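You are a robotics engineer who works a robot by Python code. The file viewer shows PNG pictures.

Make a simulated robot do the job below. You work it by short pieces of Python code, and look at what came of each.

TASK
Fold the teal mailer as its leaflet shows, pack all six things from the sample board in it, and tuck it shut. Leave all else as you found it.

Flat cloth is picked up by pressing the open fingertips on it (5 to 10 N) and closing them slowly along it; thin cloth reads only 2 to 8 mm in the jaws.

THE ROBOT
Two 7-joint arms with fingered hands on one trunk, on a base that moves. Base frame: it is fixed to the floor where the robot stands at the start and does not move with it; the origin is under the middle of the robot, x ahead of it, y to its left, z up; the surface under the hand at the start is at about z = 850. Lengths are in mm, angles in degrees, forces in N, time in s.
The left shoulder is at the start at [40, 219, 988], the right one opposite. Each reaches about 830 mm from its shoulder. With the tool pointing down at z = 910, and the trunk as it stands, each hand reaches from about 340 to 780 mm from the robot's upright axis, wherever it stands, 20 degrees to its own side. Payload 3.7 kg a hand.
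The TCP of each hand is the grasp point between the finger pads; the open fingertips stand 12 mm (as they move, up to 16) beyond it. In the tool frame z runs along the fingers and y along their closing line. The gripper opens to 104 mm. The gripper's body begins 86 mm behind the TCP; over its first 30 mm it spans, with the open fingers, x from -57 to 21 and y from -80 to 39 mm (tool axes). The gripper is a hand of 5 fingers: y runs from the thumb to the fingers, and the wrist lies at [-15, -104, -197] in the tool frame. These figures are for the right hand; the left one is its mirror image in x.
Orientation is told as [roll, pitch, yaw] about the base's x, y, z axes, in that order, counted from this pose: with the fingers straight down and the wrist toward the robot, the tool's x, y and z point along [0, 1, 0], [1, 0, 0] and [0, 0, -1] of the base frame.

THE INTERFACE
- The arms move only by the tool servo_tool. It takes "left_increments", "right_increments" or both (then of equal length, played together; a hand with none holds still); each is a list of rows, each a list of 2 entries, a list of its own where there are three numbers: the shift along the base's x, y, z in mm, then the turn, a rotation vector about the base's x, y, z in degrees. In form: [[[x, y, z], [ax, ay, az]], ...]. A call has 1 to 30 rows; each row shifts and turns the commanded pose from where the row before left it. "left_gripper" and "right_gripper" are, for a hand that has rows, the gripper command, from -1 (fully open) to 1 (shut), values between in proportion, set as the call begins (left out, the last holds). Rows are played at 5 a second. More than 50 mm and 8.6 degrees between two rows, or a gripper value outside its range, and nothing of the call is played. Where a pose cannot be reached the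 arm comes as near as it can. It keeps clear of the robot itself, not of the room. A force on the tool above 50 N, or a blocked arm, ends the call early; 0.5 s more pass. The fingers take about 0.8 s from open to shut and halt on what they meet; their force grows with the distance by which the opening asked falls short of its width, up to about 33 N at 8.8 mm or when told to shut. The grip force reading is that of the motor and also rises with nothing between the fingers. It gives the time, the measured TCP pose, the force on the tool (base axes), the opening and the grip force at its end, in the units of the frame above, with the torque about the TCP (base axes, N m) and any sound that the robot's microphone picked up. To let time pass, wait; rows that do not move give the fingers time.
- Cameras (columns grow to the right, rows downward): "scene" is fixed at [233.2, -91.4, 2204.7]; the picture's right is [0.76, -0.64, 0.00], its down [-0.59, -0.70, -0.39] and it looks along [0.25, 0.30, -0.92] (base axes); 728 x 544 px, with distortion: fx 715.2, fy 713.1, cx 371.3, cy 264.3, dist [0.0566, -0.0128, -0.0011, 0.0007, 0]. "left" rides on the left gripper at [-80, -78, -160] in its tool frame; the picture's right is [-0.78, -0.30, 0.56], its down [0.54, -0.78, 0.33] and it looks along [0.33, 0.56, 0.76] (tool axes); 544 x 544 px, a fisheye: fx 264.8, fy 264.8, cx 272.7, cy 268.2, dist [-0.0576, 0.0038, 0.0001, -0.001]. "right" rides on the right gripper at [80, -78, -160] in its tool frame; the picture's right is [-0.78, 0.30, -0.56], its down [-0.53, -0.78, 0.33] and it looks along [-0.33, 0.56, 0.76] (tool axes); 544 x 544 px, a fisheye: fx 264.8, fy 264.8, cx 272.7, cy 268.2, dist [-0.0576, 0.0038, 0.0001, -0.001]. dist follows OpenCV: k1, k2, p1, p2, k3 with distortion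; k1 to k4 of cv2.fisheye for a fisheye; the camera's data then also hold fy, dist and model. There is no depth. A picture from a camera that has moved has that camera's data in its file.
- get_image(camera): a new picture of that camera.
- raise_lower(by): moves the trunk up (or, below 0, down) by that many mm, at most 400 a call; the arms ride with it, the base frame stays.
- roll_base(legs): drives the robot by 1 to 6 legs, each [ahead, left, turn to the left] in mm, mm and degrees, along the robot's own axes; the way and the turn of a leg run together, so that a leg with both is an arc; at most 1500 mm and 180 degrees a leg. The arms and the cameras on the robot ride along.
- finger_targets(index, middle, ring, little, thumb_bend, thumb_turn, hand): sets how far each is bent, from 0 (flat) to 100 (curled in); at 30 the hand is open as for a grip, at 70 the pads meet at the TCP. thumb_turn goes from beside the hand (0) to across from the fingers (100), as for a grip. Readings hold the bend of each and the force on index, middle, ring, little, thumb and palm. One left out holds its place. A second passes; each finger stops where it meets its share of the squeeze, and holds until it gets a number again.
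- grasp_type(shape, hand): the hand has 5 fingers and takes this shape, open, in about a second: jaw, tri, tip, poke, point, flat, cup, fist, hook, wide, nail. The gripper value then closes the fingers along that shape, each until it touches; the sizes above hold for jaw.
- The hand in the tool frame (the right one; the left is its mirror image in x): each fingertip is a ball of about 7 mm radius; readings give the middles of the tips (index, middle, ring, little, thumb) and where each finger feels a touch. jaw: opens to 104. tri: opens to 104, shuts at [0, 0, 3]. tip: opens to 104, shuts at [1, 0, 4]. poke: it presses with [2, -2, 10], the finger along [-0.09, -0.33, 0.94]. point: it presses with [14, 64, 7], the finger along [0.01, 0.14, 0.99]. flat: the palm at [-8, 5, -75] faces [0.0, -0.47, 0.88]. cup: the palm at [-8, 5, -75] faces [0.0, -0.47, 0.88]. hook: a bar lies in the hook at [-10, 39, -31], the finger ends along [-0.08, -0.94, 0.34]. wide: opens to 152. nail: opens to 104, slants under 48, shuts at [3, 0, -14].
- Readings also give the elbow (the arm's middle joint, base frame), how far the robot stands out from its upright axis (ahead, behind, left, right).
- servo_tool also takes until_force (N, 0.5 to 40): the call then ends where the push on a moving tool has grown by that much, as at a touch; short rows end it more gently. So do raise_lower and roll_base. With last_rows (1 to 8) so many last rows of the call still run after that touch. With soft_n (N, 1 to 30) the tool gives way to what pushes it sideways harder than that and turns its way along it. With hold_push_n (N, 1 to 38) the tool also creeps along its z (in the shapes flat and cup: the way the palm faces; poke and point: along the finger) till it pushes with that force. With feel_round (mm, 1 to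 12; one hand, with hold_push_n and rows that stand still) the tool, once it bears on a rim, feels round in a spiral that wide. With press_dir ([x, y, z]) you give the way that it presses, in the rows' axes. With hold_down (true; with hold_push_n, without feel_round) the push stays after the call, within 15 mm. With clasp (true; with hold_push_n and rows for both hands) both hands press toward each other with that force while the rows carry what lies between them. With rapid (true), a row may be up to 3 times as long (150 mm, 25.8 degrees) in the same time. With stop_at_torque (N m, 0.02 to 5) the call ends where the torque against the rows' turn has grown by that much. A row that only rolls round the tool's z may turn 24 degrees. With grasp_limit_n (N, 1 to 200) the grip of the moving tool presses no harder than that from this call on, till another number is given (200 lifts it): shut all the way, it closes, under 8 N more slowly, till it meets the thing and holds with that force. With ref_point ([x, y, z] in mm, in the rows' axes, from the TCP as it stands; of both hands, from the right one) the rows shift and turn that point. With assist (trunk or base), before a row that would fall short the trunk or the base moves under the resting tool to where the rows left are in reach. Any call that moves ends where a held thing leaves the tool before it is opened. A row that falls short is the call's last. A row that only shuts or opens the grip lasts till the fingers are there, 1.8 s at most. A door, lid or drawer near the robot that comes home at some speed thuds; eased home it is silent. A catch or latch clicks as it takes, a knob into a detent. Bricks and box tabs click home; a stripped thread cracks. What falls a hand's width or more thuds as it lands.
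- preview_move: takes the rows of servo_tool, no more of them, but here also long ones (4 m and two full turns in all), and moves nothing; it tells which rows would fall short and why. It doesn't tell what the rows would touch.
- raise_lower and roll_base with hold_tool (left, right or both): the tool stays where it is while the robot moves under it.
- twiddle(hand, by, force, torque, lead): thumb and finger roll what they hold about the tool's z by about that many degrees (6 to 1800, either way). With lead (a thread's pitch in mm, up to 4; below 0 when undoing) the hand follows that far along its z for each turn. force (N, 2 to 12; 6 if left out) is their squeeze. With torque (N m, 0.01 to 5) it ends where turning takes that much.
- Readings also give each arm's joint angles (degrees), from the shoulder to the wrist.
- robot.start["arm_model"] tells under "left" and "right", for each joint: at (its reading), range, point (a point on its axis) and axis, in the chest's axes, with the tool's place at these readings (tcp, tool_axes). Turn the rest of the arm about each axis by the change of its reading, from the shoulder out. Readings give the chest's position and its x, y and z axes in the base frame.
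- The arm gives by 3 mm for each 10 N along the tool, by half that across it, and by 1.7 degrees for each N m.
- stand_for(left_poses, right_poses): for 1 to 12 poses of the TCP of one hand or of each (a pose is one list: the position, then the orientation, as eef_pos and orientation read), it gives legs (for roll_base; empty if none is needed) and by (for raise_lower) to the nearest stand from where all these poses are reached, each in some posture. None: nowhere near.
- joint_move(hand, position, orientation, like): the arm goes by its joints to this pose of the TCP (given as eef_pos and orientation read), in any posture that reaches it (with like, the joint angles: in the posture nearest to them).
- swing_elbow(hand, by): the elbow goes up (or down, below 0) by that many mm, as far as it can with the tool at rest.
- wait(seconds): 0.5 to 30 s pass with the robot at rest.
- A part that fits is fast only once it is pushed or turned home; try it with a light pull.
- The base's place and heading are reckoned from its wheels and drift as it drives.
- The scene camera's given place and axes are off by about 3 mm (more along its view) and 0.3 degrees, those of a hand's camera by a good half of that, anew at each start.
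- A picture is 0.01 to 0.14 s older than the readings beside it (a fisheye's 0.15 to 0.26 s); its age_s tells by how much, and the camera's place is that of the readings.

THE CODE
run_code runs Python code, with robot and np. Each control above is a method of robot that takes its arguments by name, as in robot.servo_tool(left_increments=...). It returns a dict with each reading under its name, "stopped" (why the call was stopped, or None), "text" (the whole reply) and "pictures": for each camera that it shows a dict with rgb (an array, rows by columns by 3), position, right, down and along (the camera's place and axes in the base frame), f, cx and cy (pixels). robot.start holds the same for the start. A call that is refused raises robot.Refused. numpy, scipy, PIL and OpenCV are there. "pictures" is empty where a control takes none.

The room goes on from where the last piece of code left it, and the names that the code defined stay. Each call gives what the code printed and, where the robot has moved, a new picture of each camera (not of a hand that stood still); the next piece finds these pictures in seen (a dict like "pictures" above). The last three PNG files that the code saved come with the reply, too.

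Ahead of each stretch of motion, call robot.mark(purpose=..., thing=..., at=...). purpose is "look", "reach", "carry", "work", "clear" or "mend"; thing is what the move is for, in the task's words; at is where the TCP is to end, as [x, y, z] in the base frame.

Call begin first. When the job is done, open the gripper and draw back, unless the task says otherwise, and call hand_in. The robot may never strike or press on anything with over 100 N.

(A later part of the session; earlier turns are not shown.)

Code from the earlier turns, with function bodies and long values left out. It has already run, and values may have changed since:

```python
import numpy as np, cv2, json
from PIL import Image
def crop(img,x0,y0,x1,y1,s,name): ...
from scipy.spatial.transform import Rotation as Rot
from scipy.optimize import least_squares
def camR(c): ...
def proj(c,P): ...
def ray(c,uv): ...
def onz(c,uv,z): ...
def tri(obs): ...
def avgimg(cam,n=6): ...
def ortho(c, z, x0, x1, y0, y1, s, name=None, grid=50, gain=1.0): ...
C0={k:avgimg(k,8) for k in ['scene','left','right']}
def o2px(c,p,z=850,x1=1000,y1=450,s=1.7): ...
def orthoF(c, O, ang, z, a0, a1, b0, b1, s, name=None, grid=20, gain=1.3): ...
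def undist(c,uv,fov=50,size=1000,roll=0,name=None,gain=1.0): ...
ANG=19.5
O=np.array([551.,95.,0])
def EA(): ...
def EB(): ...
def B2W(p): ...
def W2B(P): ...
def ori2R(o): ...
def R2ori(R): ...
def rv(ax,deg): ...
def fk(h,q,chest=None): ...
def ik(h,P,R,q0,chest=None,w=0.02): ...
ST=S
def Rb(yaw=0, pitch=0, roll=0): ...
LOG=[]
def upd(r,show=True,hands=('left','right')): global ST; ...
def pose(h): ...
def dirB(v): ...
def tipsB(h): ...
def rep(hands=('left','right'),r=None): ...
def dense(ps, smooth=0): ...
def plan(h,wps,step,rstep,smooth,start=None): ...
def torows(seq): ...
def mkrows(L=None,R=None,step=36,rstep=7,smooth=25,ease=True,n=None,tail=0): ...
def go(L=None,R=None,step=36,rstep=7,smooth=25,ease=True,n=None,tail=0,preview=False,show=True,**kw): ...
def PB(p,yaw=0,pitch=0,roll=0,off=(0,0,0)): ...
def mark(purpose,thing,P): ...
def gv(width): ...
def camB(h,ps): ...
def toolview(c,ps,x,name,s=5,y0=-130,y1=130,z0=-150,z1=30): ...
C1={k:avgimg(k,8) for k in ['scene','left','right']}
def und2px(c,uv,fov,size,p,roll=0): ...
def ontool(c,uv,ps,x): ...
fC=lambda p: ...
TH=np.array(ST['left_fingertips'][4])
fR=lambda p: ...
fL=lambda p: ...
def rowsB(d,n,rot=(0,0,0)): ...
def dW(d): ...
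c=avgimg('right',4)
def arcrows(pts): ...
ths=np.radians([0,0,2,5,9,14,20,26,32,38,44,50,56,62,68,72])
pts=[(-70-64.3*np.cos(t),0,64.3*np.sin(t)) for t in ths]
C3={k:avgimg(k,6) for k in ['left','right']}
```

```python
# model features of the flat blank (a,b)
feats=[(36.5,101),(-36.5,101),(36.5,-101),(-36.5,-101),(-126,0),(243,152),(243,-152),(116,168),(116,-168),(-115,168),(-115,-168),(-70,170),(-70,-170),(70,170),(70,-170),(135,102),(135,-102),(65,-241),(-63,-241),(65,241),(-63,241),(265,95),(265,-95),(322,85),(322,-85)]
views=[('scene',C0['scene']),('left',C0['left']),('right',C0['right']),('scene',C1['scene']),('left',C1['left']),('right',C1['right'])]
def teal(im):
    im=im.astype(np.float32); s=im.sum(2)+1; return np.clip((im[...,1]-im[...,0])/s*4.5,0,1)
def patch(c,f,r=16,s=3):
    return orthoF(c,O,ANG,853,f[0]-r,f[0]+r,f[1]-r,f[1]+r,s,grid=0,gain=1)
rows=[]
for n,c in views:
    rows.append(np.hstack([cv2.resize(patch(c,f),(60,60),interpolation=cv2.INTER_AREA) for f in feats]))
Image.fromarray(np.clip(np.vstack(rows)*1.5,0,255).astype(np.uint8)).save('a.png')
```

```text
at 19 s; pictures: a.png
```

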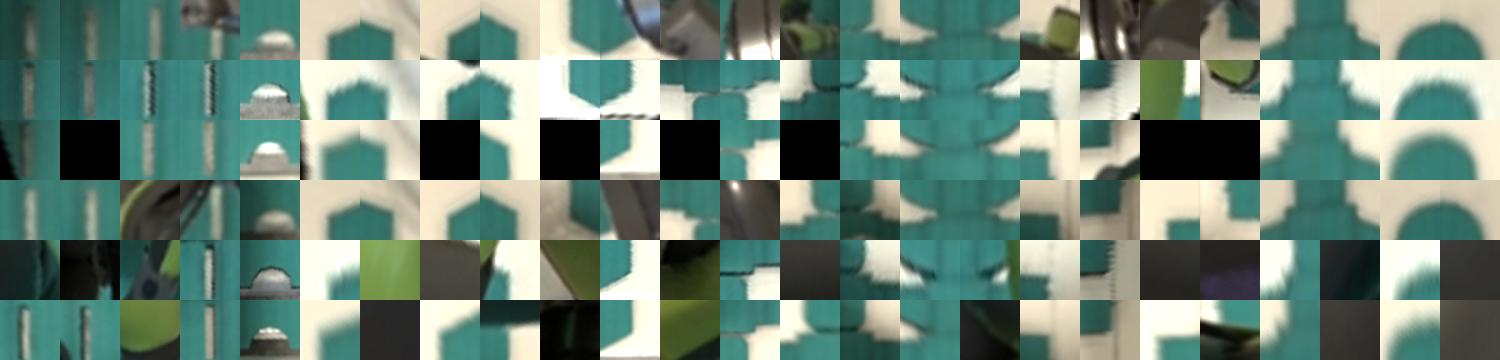

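```python
from scipy.ndimage import map_coordinates, gaussian_filter1d
def corr(c,d):
    c=dict(c); R=camR(c); c['position']=c['position']+R.T@d[:3]
    R2=Rot.from_rotvec(np.radians(d[3:6])).as_matrix()@R; c['right'],c['down'],c['along']=R2; return c
# straight outline edges (left half; mirrored), p0,p1, outward normal
E=[((-132.5,15),(-132.5,100),(-1,0)),((-78,168),(-112,168),(0,1)),((78,168),(113,168),(0,1)),((131.5,110),(129,140),(1,0.08)),((-117,164),(-126,146),(-0.9,0.45)),((118,164),(127,146),(0.9,0.45)),
((65.5,182),(63,238),(1,0.04)),((-65.5,182),(-63,238),(-1,0.04)),((-18,241),(18,241),(0,1)),((198,152),(240,152),(0,1)),((244,148),(260,102),(0.95,0.32)),((275,91),(303,91),(0,1)),((327.5,0),(327.5,68),(1,0)),((172,141),(191,150.5),(-0.45,0.9))]
def BW(p,x,y,ang):
    p=np.atleast_2d(p); c,s=np.cos(np.radians(ang)),np.sin(np.radians(ang))
    return np.stack([x+p[:,0]*c-p[:,1]*s,y+p[:,0]*s+p[:,1]*c,np.full(len(p),852.5)],-1)
def samp(im,uv): return np.stack([map_coordinates(im[...,k].astype(float),[uv[...,1],uv[...,0]],order=1) for k in range(3)],-1)
obs=[]
for vi,(n,c) in enumerate(views):
    for ei,(p0,p1,nn) in enumerate(E):
        for sg in (1,-1):
            m=np.array([1,sg]); a=np.array(p0)*m; b=np.array(p1)*m; nv=np.array(nn)*m/np.linalg.norm(nn)
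            for t in np.linspace(0,1,max(3,int(np.linalg.norm(b-a)/6))):
                p=a+(b-a)*t; ss=np.linspace(-9,9,73)
                uv=proj(c,BW(p+ss[:,None]*nv,O[0],O[1],ANG))
                if uv.min()<2 or uv[:,0].max()>c['rgb'].shape[1]-2 or uv[:,1].max()>542: continue
                v=samp(c['rgb'],uv); i=v[:6].mean(0); o=v[-6:].mean(0)
                if not(i[1]>1.5*i[0] and i[1]>45 and i[2]>0.75*i[1] and o[0]>110 and abs(o[0]-o[1])<25): continue
                k=np.argmax(v[:,0]>(i[0]+o[0])/2)
                if k<3 or k>69: continue
                obs.append((vi,ei,p,nv,uv[k]-0.5*(uv[k]-uv[k-1])))
print(len(obs),[sum(o[0]==i for o in obs) for i in range(6)])
ci={'scene':0,'left':1,'right':2}
def rays(c,uvs): return np.array([ray(c,u) for u in uvs])@camR(c).T
RAYS=[rays(c,[o[4] for o in obs if o[0]==i]) for i,(n,c) in enumerate(views)]
OB=[[o for o in obs if o[0]==i] for i in range(6)]
# own-fingertip sightings
def res(x):
    out=[]
    for i,(n,c) in enumerate(views):
        cc=corr(c,x[6*ci[n]:6*ci[n]+6]); v=RAYS[i]@camR(cc); P=cc['position']+v*((852.5-cc['position'][2])/v[:,2])[:,None]
        ca,sa=np.cos(np.radians(x[20])),np.sin(np.radians(x[20])); d=P[:,:2]-x[18:20]; q=np.stack([d[:,0]*ca+d[:,1]*sa,-d[:,0]*sa+d[:,1]*ca],-1)
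        p=np.array([o[2] for o in OB[i]]); nv=np.array([o[3] for o in OB[i]]); ei=np.array([o[1] for o in OB[i]])
        dist=np.linalg.norm(P-cc['position'],axis=1); sig=np.hypot(0.7,0.5*dist/cc['f']/np.abs(v[:,2]))*2
        out.append((((q-p)*nv).sum(1)-x[21+ei]-x[35+ci[n]])/sig)
    pr=np.r_[[2,2,4],[0.2]*3,[1.2]*3,[0.12]*3,[1.2]*3,[0.12]*3]
    return np.r_[np.concatenate(out),x[:18]/pr,x[21:35]/1.5,x[35:38]/0.5]
x0=np.r_[np.zeros(18),O[0],O[1],ANG,np.zeros(14),0,0,0]
sol=least_squares(res,x0,loss='soft_l1'); x=sol.x
np.set_printoptions(precision=2)
print('cams',x[:18].reshape(3,6)); print('pose',x[18:21]); print('edges',x[21:35],'bias',x[35:]); print('rms',np.std(res(x0)),np.std(sol.fun))
k=0
for i in range(6): print(i,np.std(sol.fun[k:k+len(OB[i])]).round(2)); k+=len(OB[i])
np.set_printoptions(precision=1)
```

```text
656 [99, 137, 124, 126, 69, 101]
cams [[ 0.08 -0.03  4.93 -0.05 -0.02 -0.1 ]
 [-0.27 -0.29 -1.88  0.03 -0.04 -0.06]
 [ 0.68  1.93  1.38  0.05 -0.05  0.  ]]
pose [550.44  94.38  19.73]
edges [0.92 1.31 1.3  0.29 1.22 1.   0.45 0.61 1.49 0.57 0.53 1.05 0.36 0.18] bias [0.67 0.82 0.23]
rms 0.62440238262212 0.22851692092880227
0 0.1
1 0.16
2 0.15
3 0.11
4 0.3
5 0.14
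at 19 s; pictures: none, as the robot has not moved
```

```python
CAL={k:x[6*i:6*i+6].copy() for k,i in ci.items()}
O=np.array([x[18],x[19],0]); ANG=float(x[20])
def shot(cam,n=4): return corr(avgimg(cam,n),CAL[cam])
def mir(P): return [(a,-b) for a,b in P]
A_,B_=69.0,106.5; ZM=852.0
earF=[(-71.5,104),(-71.5,164.5),(-75.5,169),(-115,169),(-129,144),(-131.5,104)]
earB=[(71.5,104),(71.5,164.5),(75.5,169),(116,169),(129.5,144),(132,104)]
side=[(-69,B_),(-69,172),(69,172),(69,B_)]; ridge=[(-66,172),(-66,179),(66,179),(66,172)]
inner=[(-66,179),(-63.5,241.5),(-48,241.5),(-48,244.5),(-24,244.5),(-24,241.5),(24,241.5),(24,244.5),(48,244.5),(48,241.5),(63.5,241.5),(66,179)]
wing=[(136,96),(141,115),(152,128),(172,141),(195,152.5),(243.5,152.5),(262.5,96)]
PAN={'floor':(None,None,None,[(-69,-B_),(-69,B_),(69,B_),(69,-B_)]),
 'front':('floor',(-69,0),(0,1),[(-69,-104),(-69,104),(-133.3,104),(-133.3,10),(-125,6),(-123,0),(-125,-6),(-133.3,-10),(-133.3,-104)]),
 'back':('floor',(69,0),(0,-1),[(69,-104),(69,104),(133.5,104),(133.5,-104)]),
 'lid':('back',(133.5,0),(0,-1),[(133.5,-96),(133.5,96),(268.5,96),(268.5,-96)]),
 'tuck':('lid',(268.5,0),(0,-1),[(268.5,-92),(268.5,92),(308,92),(322,86),(328,72),(328,-72),(322,-86),(308,-92)])}
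for s_,sg in (('L',1),('R',-1)):
    f=(lambda P:P) if sg>0 else mir
    PAN['ef'+s_]=('front',(0,104*sg),(sg,0),f(earF)); PAN['eb'+s_]=('back',(0,104*sg),(sg,0),f(earB))
    PAN['side'+s_]=('floor',(0,B_*sg),(sg,0),f(side)); PAN['ridge'+s_]=('side'+s_,(0,172*sg),(sg,0),f(ridge)); PAN['in'+s_]=('ridge'+s_,(0,179*sg),(sg,0),f(inner))
    PAN['wing'+s_]=('lid',(0,96*sg),(sg,0),f(wing))
Q={k:0. for k in PAN}; Q.update(da=0.,db=0.,dyaw=0.)
def panT(q):
    T={'floor':(rv([0,0,1],q['dyaw']),np.array([q['da'],q['db'],ZM]))}
    for k,(par,p,ax,_) in PAN.items():
        if par is None: continue
        R,t=T[par]; Rl=rv([ax[0],ax[1],0],q[k]); p=np.array([p[0],p[1],0.]); T[k]=(R@Rl,R@(p-Rl@p)+t)
    return T
def ppt(q,k,p):
    R,t=panT(q)[k]; return R@np.array([p[0],p[1],p[2] if len(p)>2 else 0.])+t
def B2Wn(P): P=np.asarray(P,float); return O+P[...,:1]*EA()+P[...,1:2]*EB()+P[...,2:3]*np.array([0,0,1.])
class View:
    def __init__(s,c,target,fov,size=1000):
        s.c=c; v=B2W(target)-c['position']; v/=np.linalg.norm(v); r=np.cross(v,[0,0,1.])
        if abs(v[2])>0.8: r=-EB()-v*(v@-EB())
        r/=np.linalg.norm(r); s.v,s.r,s.d=v,r,np.cross(v,r); s.t=np.tan(np.radians(fov/2)); s.n=size
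    def uv(s,p):
        p=np.asarray(p,float); X=-s.t+2*s.t*p[...,0:1]/(s.n-1); Y=-s.t+2*s.t*p[...,1:2]/(s.n-1)
        return proj(s.c,s.c['position']+1000*(s.v+X*s.r+Y*s.d))
    def px(s,PB_):
        d=B2Wn(PB_)-s.c['position']; z=np.maximum(d@s.v,1e-3); return np.stack([(d@s.r/z+s.t),(d@s.d/z+s.t)],-1)*(s.n-1)/(2*s.t)
    def img(s,name=None,q=None,gain=1.5,only=None,gamma=1.0):
        g=np.arange(s.n); m=s.uv(np.stack(np.meshgrid(g,g),-1)).astype(np.float32)
        im=cv2.remap(s.c['rgb'],m[...,0],m[...,1],cv2.INTER_CUBIC); im=(255*np.clip(im/255*gain,0,1)**gamma).astype(np.uint8)
        if q:
            T=panT(q)
            for k in (only or PAN):
                P=np.array([[a,b,0] for a,b in PAN[k][3]])@T[k][0].T+T[k][1]; p=np.clip(s.px(P),-5000,5000)
                cv2.polylines(im,[np.int32(p*16)],True,(255,60,60),1,cv2.LINE_AA,4)
        if name: Image.fromarray(im).save(name)
        return im
def fit(q,free,obs_,show=True):
    # obs_: (view, pixel in that view, panel, flat point)
    def f(x):
        qq={**q,**dict(zip(free,x))}
        return np.concatenate([(proj(v.c,B2W(ppt(qq,k,p)))-v.uv(px)) for v,px,k,p in obs_]+[(x-np.array([q[k] for k in free]))*0.003])
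    s=least_squares(f,np.array([q[k] for k in free],float)); qq={**q,**dict(zip(free,s.x))}
    if show: print({k:round(qq[k],1) for k in free},'res',s.fun[:-len(free)])
    return qq
C3={k:corr(C3[k],CAL[k]) for k in C3}
Q['front']=7
View(C3['left'],(-50,0,852),95,1200).img('a.png',Q); View(C3['right'],(-30,20,852),105,1200).img('b.png',Q,gain=1.8);
```

```text
at 19 s; pictures: a.png, b.png
```

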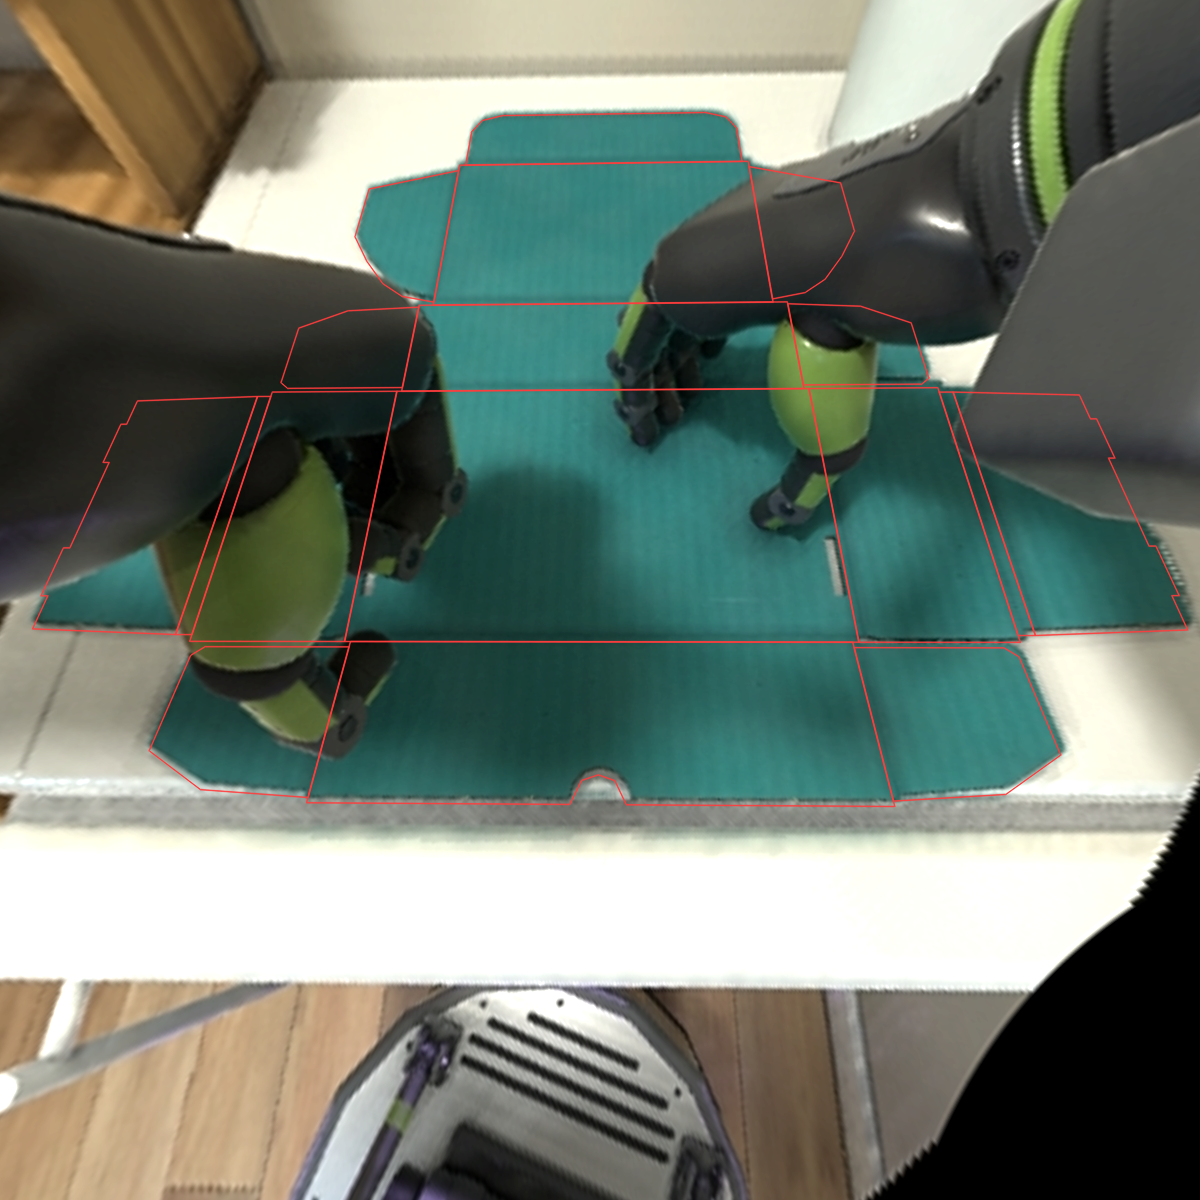

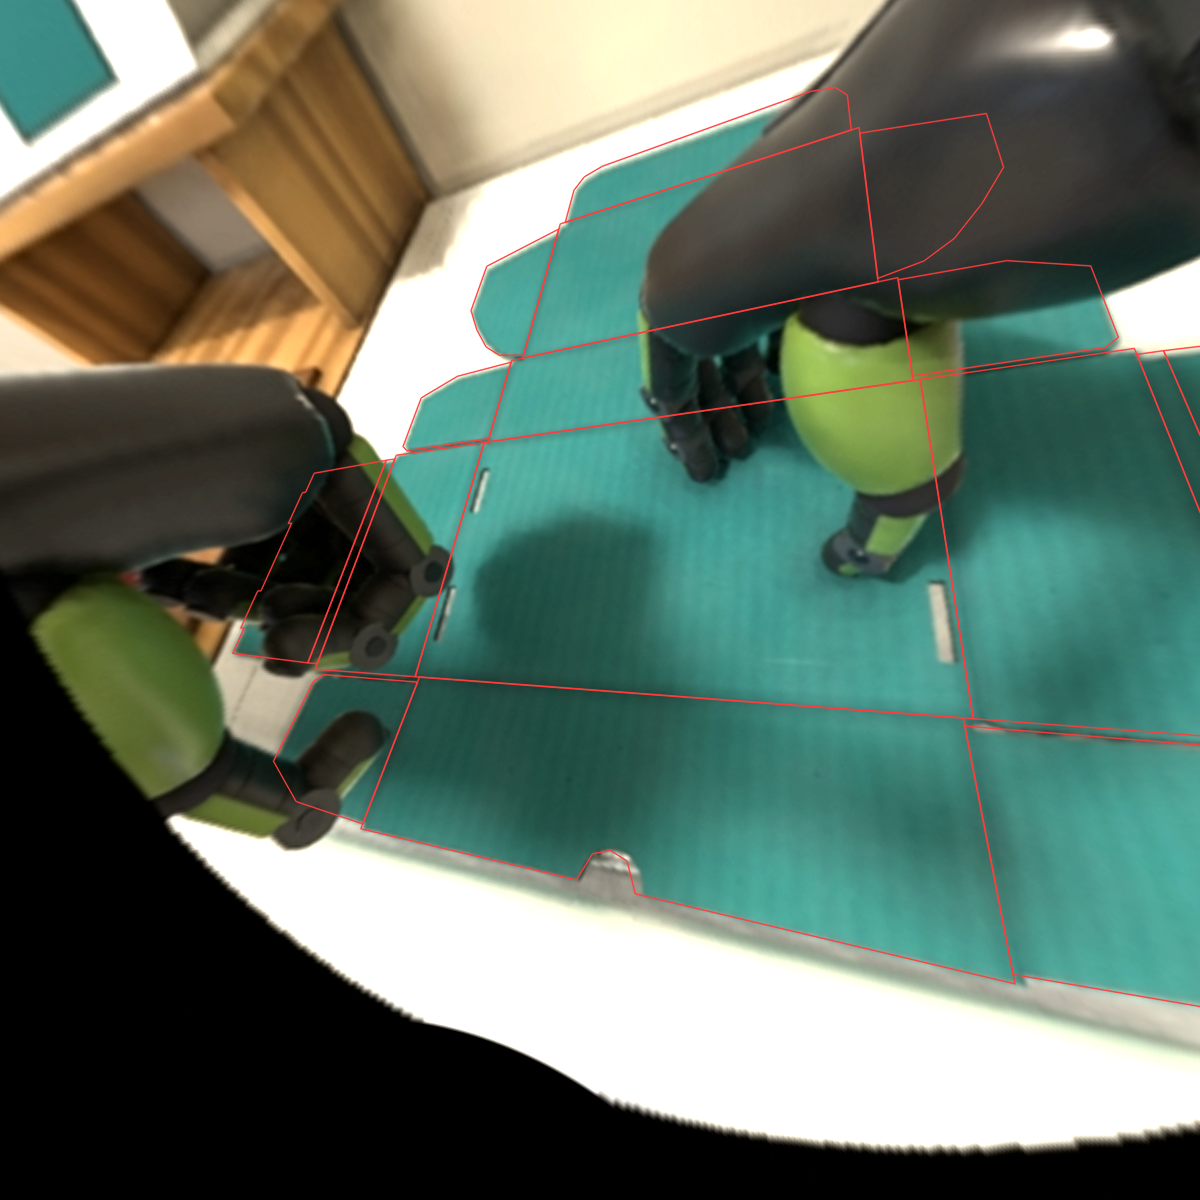

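```python
TH=np.array(ST['left_fingertips'][4])
def thp(a,z,b=66,yaw=-10,pitch=1): return PB((a,b,z),yaw,pitch,off=TH)
mark('mend','front wall of the mailer',thp(-143,855))
go([thp(-146,892),thp(-146,862),thp(-144,857)],step=22,smooth=15,show=False)
r=upd(robot.servo_tool(left_increments=rowsB((0.5,0,-4),3),until_force=1.5),hands=['left'])
print(tipsB('left')[4])
```

```text
t 21.1 stopped: None
   | left_touch: [-, -, -, -, [-0.9, -28.8, -6.9]]
   | right_touch: [[10.3, 39.6, 11.8], [-8.9, 36.2, 11.7], -, -, [4.0, -36.9, 10.7]]
   | left joints allow a turn about the tool's z of: [250.0, -80.0]
  left tcpB [-112.9   63.5  837.8] rpyB [  0.1   0.7 -10. ] F [-0.5  0.6  1.6] w 23.3 ff [0.1, 0.1, 0.1, 0.0, 0.8, 0.0] elbowB [-161.2  379.9  989.6]
[-141.7   66.9  853.7]
at 21 s; pictures: scene, left
```

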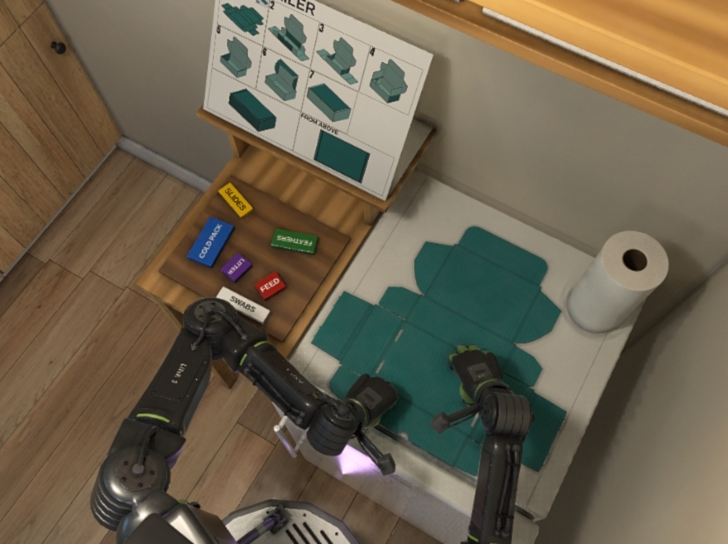

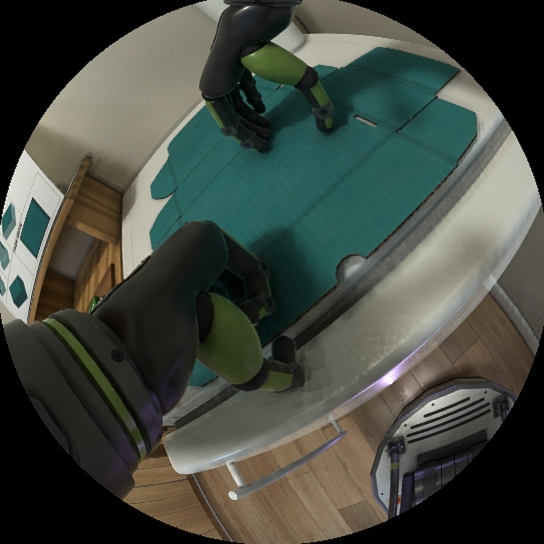

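```python
t0=tipsB('left')[4]
pts=[t0,(-138.5,t0[1],854.2),(-135.5,t0[1],854.8)]
for th,ex in [(11,2.2),(16,2.8),(22,3.4),(28,4),(35,5)]:
    t=np.radians(th); r_=64.3-ex
    pts.append((-68.7-r_*np.cos(t)-4.7,t0[1],852+r_*np.sin(t)-5.4))
mark('work','front wall of the mailer',thp(pts[-1][0],pts[-1][2]))
r=upd(robot.servo_tool(left_increments=arcrows(pts)+rowsB((0,0,0),3)),hands=['left'])
print(tipsB('left')[4],pts[-1],ST['left_fingertips'][4])
```

```text
t 23.2 stopped: None
   | left_mean force: [-4.27, 0.01, -3.32]
   | left_touch: [-, -, -, -, [-1.6, -27.3, -18.6]]
   | right_mean force: [2.0, 2.19, 12.34]
   | right_touch: [[9.1, 39.7, 12.5], [-8.1, 36.9, 11.2], -, -, [5.6, -36.0, 11.0]]
   | left joints allow a turn about the tool's z of: [250.0, -80.0]
  left tcpB [-96.3  64.8 862.8] rpyB [  0.2   0.6 -10.1] F [-4.2  1.  -3.5] w 25.0 ff [0.0, 0.0, 0.1, 0.1, 4.5, 0.0] elbowB [-156.1  379.7 1004.8]
[-125.7   69.2  877.2] (np.float64(-121.97571622633721), np.float64(66.892159768353), np.float64(880.6130826756171)) [-0.8, -29.9, -14.1]
at 23 s; pictures: scene, left
```

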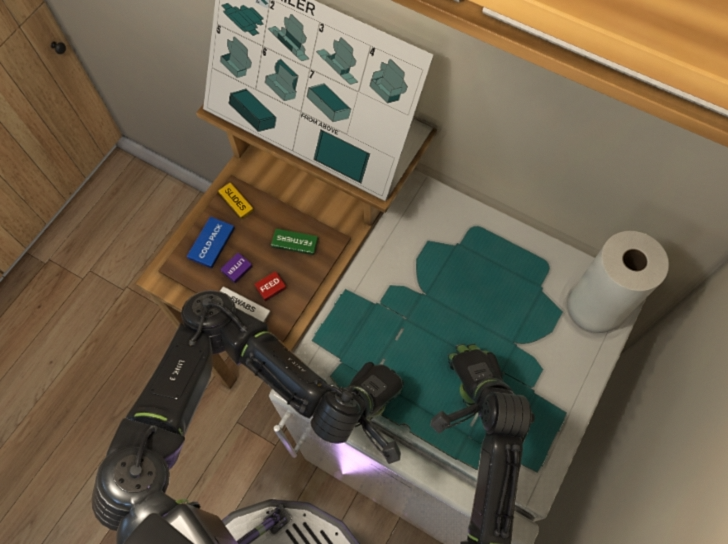

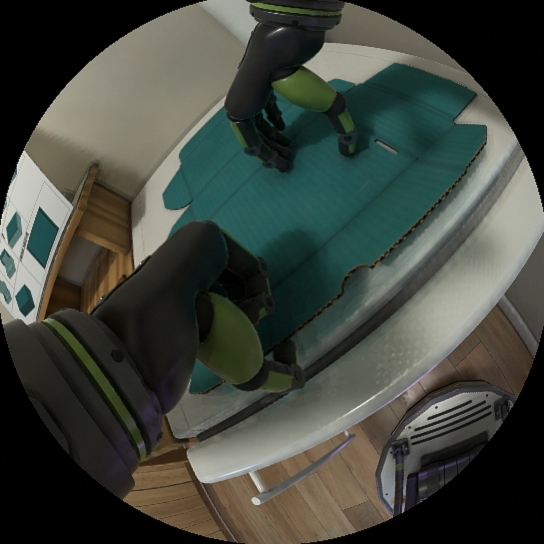

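```python
def look(gl=1.5,gr=1.8,tl=(-30,0,860),tr=(-30,20,860),fl=95,fr=105,scene=True,q=True,size=1100):
    global VL,VR,VS
    VL=View(shot('left'),tl,fl,size); VR=View(shot('right'),tr,fr,size)
    VL.img('a.png',Q if q else None,gain=gl); VR.img('b.png',Q if q else None,gain=gr)
    if scene: VS=View(shot('scene'),(60,0,880),26,size); VS.img('c.png',Q if q else None,gain=1.4)
Q['front']=28
look()
```

```text
at 23 s; pictures: a.png, b.png, c.png
```

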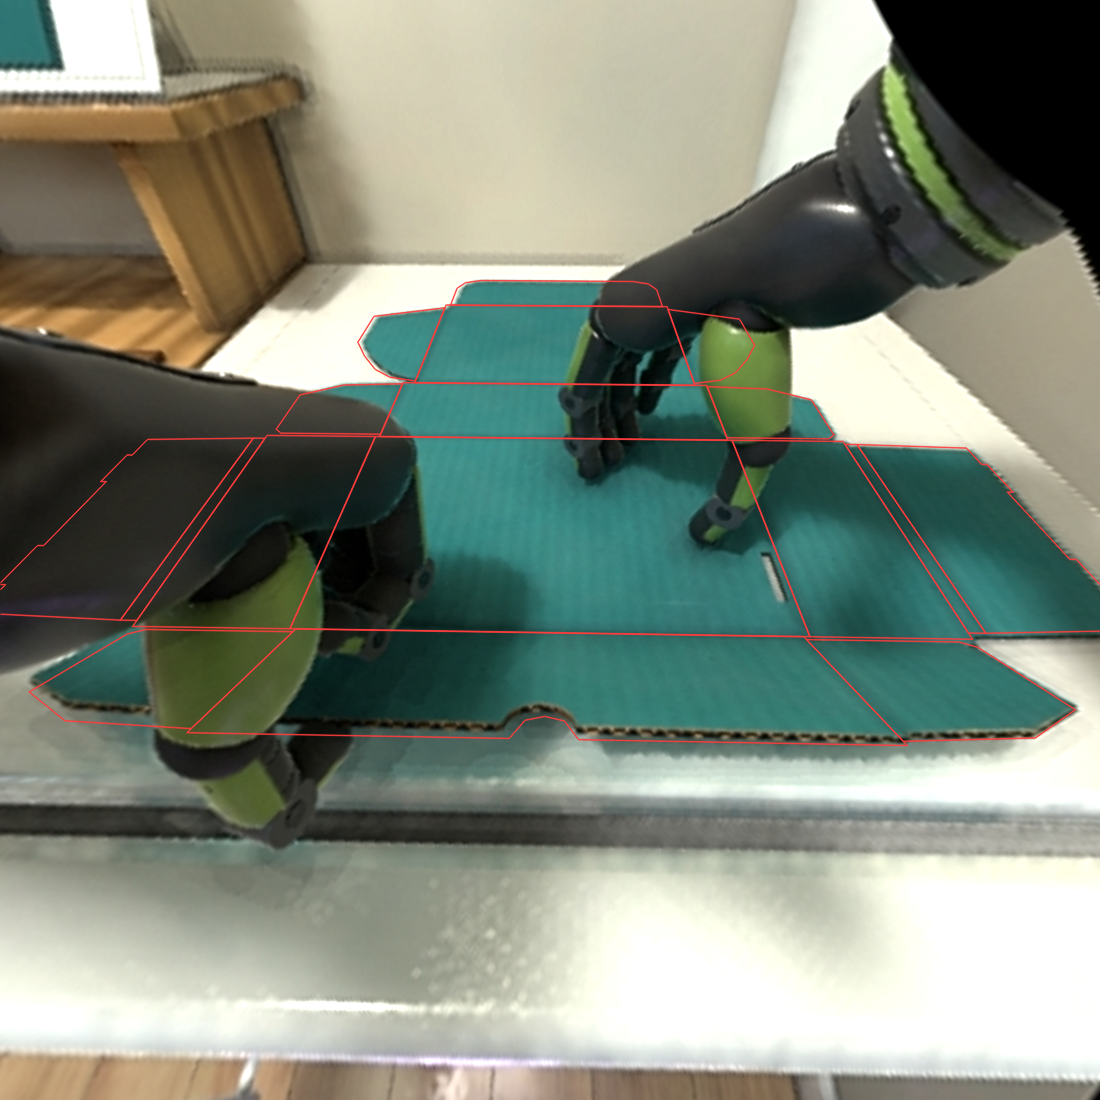

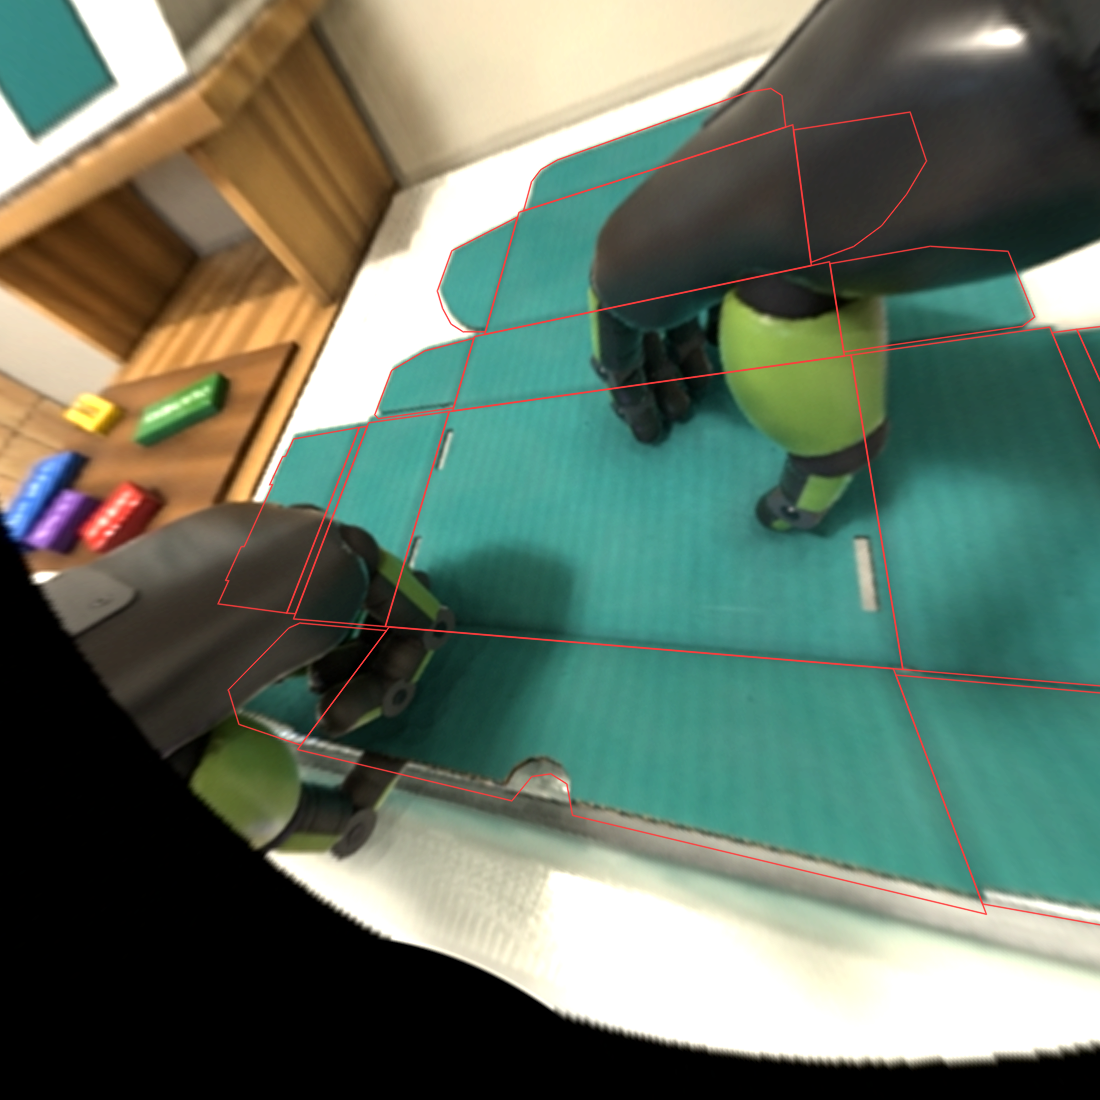

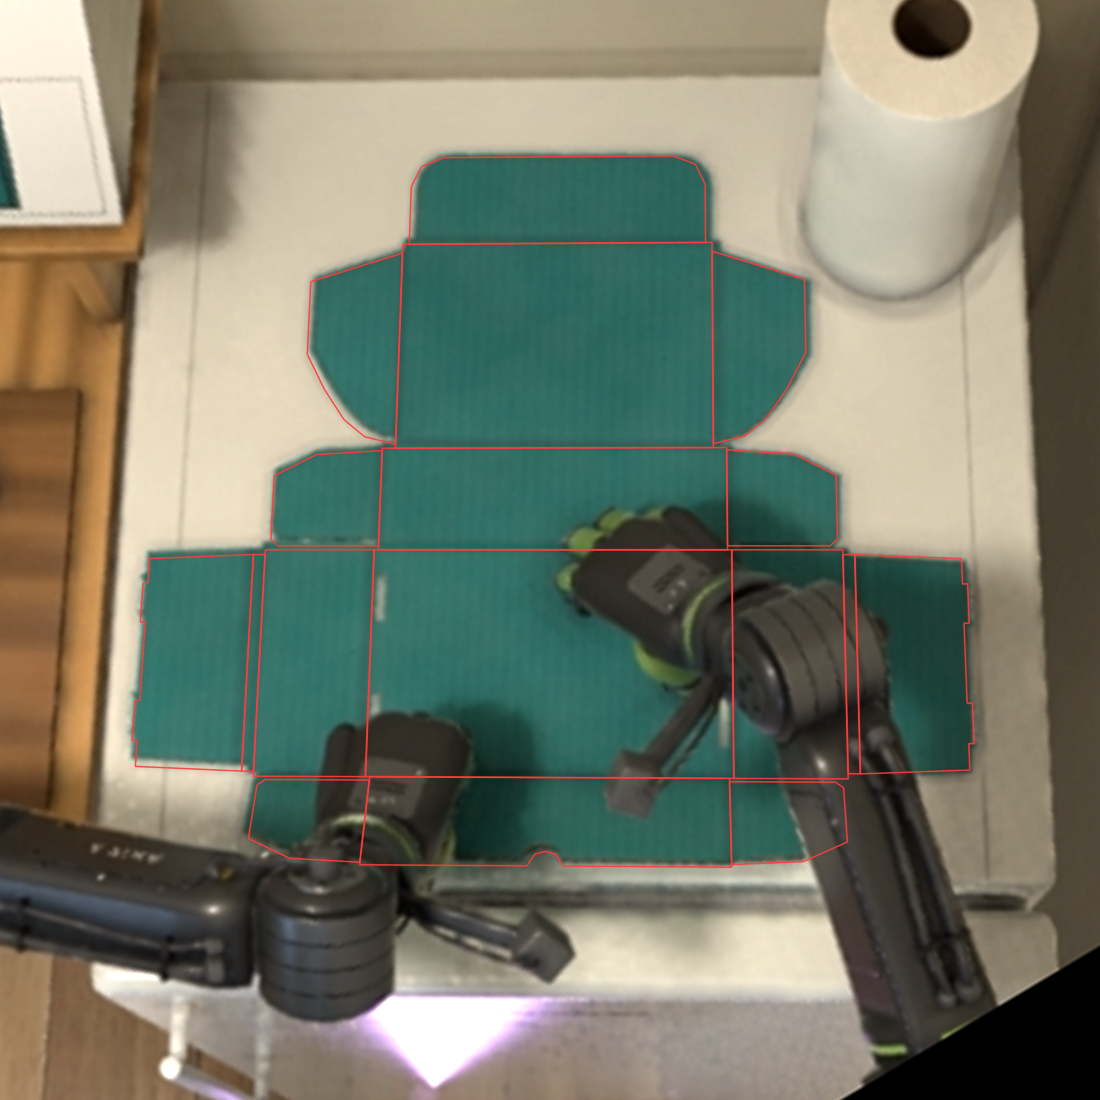

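```python
mark('work','front wall of the mailer',thp(-62,902))
r=upd(robot.servo_tool(right_increments=rowsB((0,0,0),3),hold_push_n=26,hold_down=True),hands=['right'])
print(ST['right_fingertips'])
def face(th,r,h=(-67.5,852),n=8.0):
    t=np.radians(th); return h[0]-r*np.cos(t)-n*np.sin(t), h[1]+r*np.sin(t)-n*np.cos(t)
t0=np.array([-122.,67,880.6])   # commanded
pts=[t0]
for th,r_ in [(42,60.5),(50,59.5),(58,58),(66,56.5),(74,55),(82,54),(90,53),(98,52)]:
    a,z=face(th,r_); pts.append((a,67,z))
print(np.array(pts))
r=upd(robot.servo_tool(left_increments=arcrows(pts)+rowsB((0,0,0),3)))
print(tipsB('left')[4],pts[-1],ST['left_fingertips'][4])
Q['front']=92; look()
```

```text
t 24.0 stopped: None
   | left_mean force: [-3.12, 0.12, -3.35]
   | left_touch: [-, -, -, -, [-0.6, -27.2, -19.3]]
   | right_mean force: [1.96, 0.78, 19.85]
   | right_touch: [[9.6, 39.7, 12.1], [-7.9, 35.7, 11.5], -, -, [3.5, -36.9, 10.9]]
   | right joints allow a turn about the tool's z of: [110.0, -40.0]
  right tcpB [  7.9 -48.9 864.2] rpyB [-0.2 -0.5 45. ] F [ 1.5  0.2 24.7] w 56.6 ff [5.4, 2.6, 0.1, 0.1, 17.4, 0.0] elbowB [-323.3 -220.5  973.3]
[[4.7, 37.3, 3.6], [-11.2, 35.9, 4.5], [-27.4, 38.9, -0.4], [-43.3, 40.9, -11.9], [0.8, -32.7, 3.3]]
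[[-122.    67.   880.6]
 [-117.8   67.   886.5]
 [-111.9   67.   892.4]
 [-105.    67.   896.9]
 [ -97.8   67.   900.4]
 [ -90.4   67.   902.7]
 [ -82.9   67.   904.4]
 [ -75.5   67.   905. ]
 [ -68.2   67.   904.6]]
t 26.3 stopped: None
   | left_mean force: [-4.41, -0.84, 2.15]
   | left_touch: [-, -, -, -, [1.1, -23.0, -10.8]]
   | right_mean force: [2.72, 0.74, 25.67]
   | right_touch: [[9.2, 39.9, 12.7], [-8.0, 36.9, 11.4], -, -, [4.0, -35.8, 10.8]]
   | left joints allow a turn about the tool's z of: [230.0, -120.0]
  left tcpB [-43.8  61.8 889.1] rpyB [  0.    0.7 -10.2] F [-4.2  1.3  1.7] w 24.3 ff [0.1, 0.1, 0.0, 0.1, 4.1, 0.1] elbowB [-148.5  375.8 1020. ]
  right tcpB [  7.7 -49.1 864.1] rpyB [-0.2 -0.5 45. ] F [ 2.3  0.2 25.7] w 56.3 ff [5.3, 2.8, 0.0, 0.1, 17.4, 0.0] elbowB [-323.3 -220.5  973.3]
[-72.5  65.4 904.8] (np.float64(-68.18514330000917), 67, np.float64(904.6073243822422)) [-1.6, -29.0, -15.3]
at 26 s; pictures: scene, left, a.png, b.png, c.png
```

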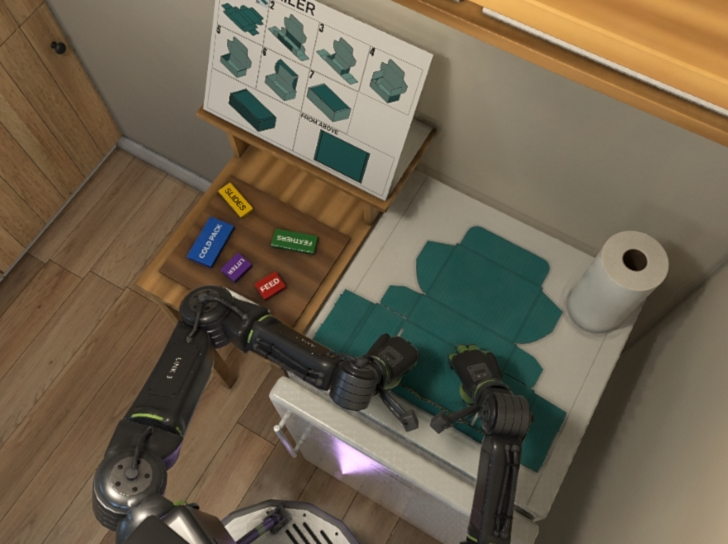

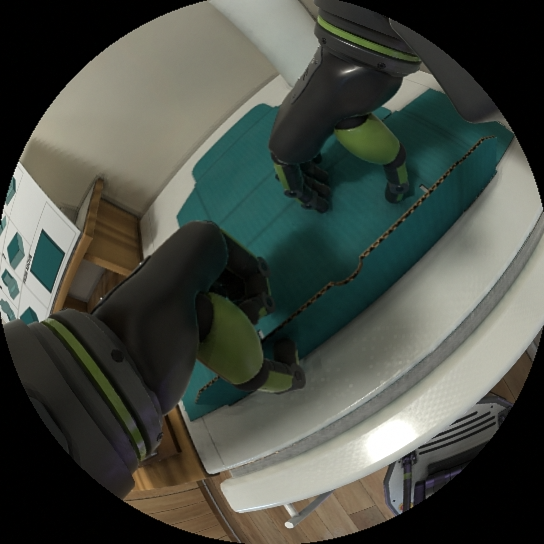

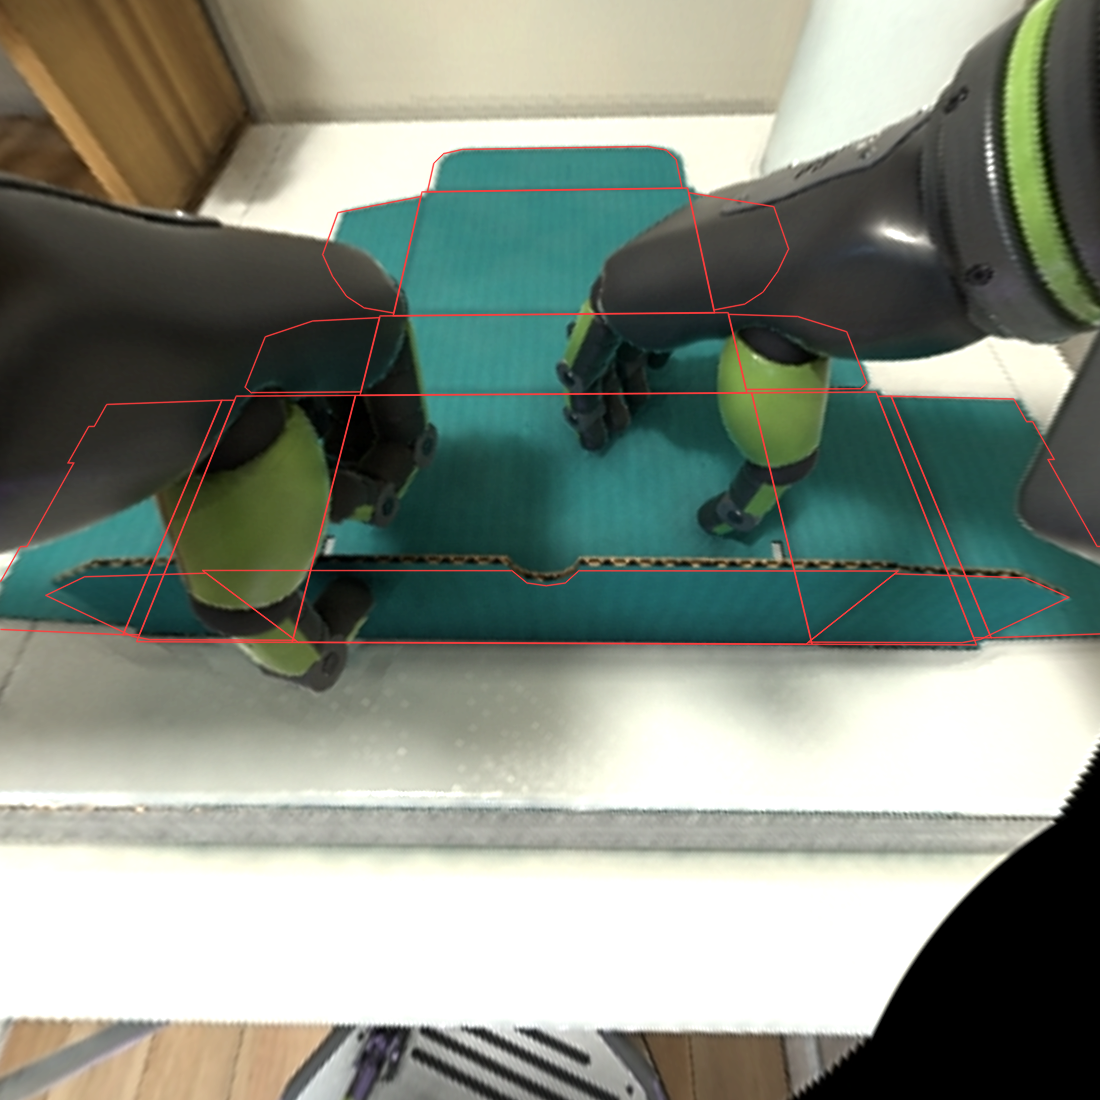

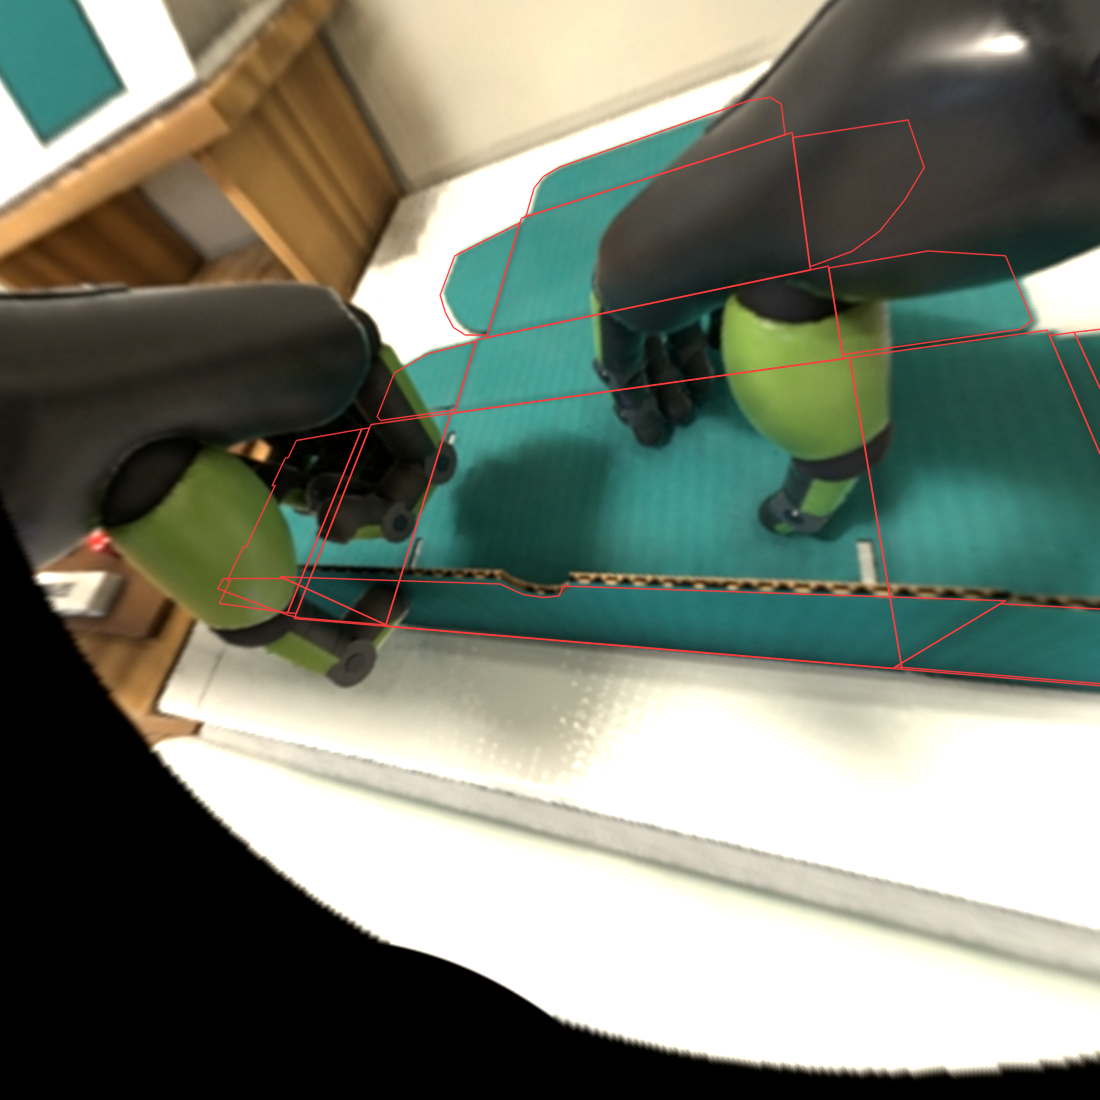

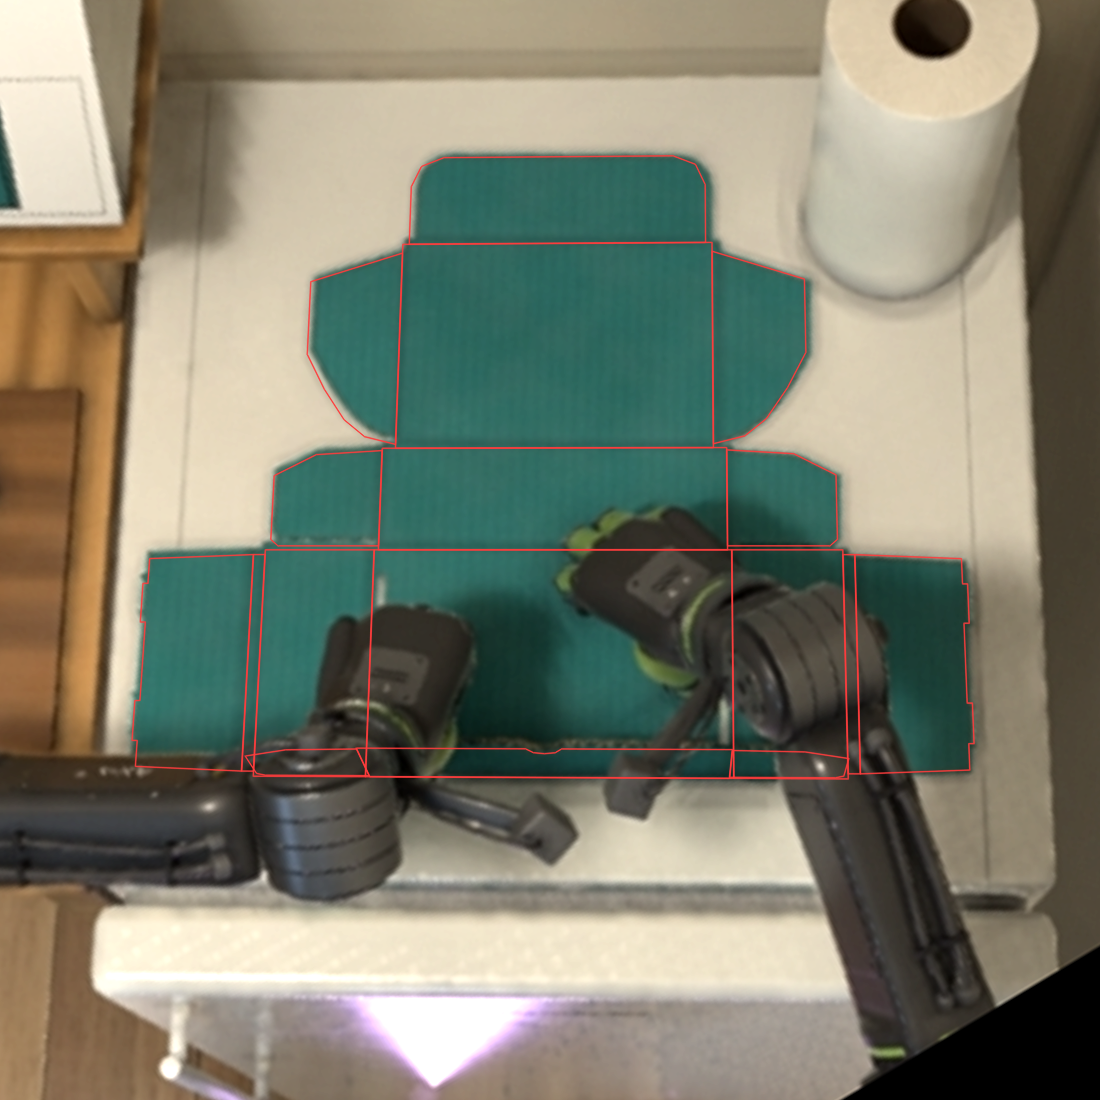

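```python
ZM=851.5
Q=fit(Q,['da','db','dyaw','front'],[(VL,(508,557),'front',(-133.3,10)),(VL,(581,560),'front',(-133.3,-10)),(VR,(500,573),'front',(-133.3,10)),(VR,(571,577),'front',(-133.3,-10)),
 (VR,(864,541),'floor',(-22,-101,1.5)),(VR,(419,540),'floor',(-22,101,1.5)),(VL,(776,541),'floor',(-22,-101,1.5)),(VL,(330,537),'floor',(-22,101,1.5)),
 (VS,(148,551),'inL',(63.5,241.5)),(VS,(963,559),'inR',(63.5,-241.5)),(VS,(313,277),'wingL',(243.5,152.5)),(VS,(809,279),'wingR',(243.5,-152.5))])
pts=[(-68.2,67,904.6)]
for th,r_ in [(104,52),(110,51.5),(115,51)]:
    a,z=face(th,r_); pts.append((a,67,z))
r=upd(robot.servo_tool(left_increments=arcrows(pts)+rowsB((0,0,0),3)),hands=['left'])
print(tipsB('left')[4],pts[-1])
Q['front']=112
VL=View(shot('left'),(-60,0,900),60,800); VL.img('a.png',Q,only=['front'])
VR=View(shot('right'),(-60,0,900),70,800); VR.img('b.png',Q,only=['front'],gain=1.8);
```

```text
{'da': np.float64(0.5), 'db': np.float64(-0.7), 'dyaw': np.float64(-0.5), 'front': np.float64(94.8)} res [ 2.9 -0.4 -0.7  1.1  0.7  2.   0.4 -3.7  1.2 -0.3  0.6 -0.   0.5 -0.   0.4  0.5  0.5  1.3 -0.3  0.6  0.3  0.8 -0.3  0.2]
t 27.6 stopped: None
   | left_mean force: [-4.25, -0.14, 2.55]
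   | left_touch: [-, -, -, -, [2.8, -23.9, -6.6]]
   | right_mean force: [2.27, 0.83, 25.61]
   | right_touch: [[9.0, 40.4, 12.2], [-7.8, 36.6, 11.9], -, -, [4.5, -35.7, 10.4]]
   | left joints allow a turn about the tool's z of: [220.0, -110.0]
  left tcpB [-29.   62.1 887. ] rpyB [ -0.    0.6 -10.1] F [-3.4  1.8  2.4] w 23.9 ff [0.0, 0.0, 0.0, 0.0, 4.3, 0.1] elbowB [-146.   380.6 1022.7]
[-57.6  65.6 902.6] (np.float64(-53.19693094751754), 67, np.float64(901.6026432327947))
at 28 s; pictures: scene, left, a.png, b.png
```

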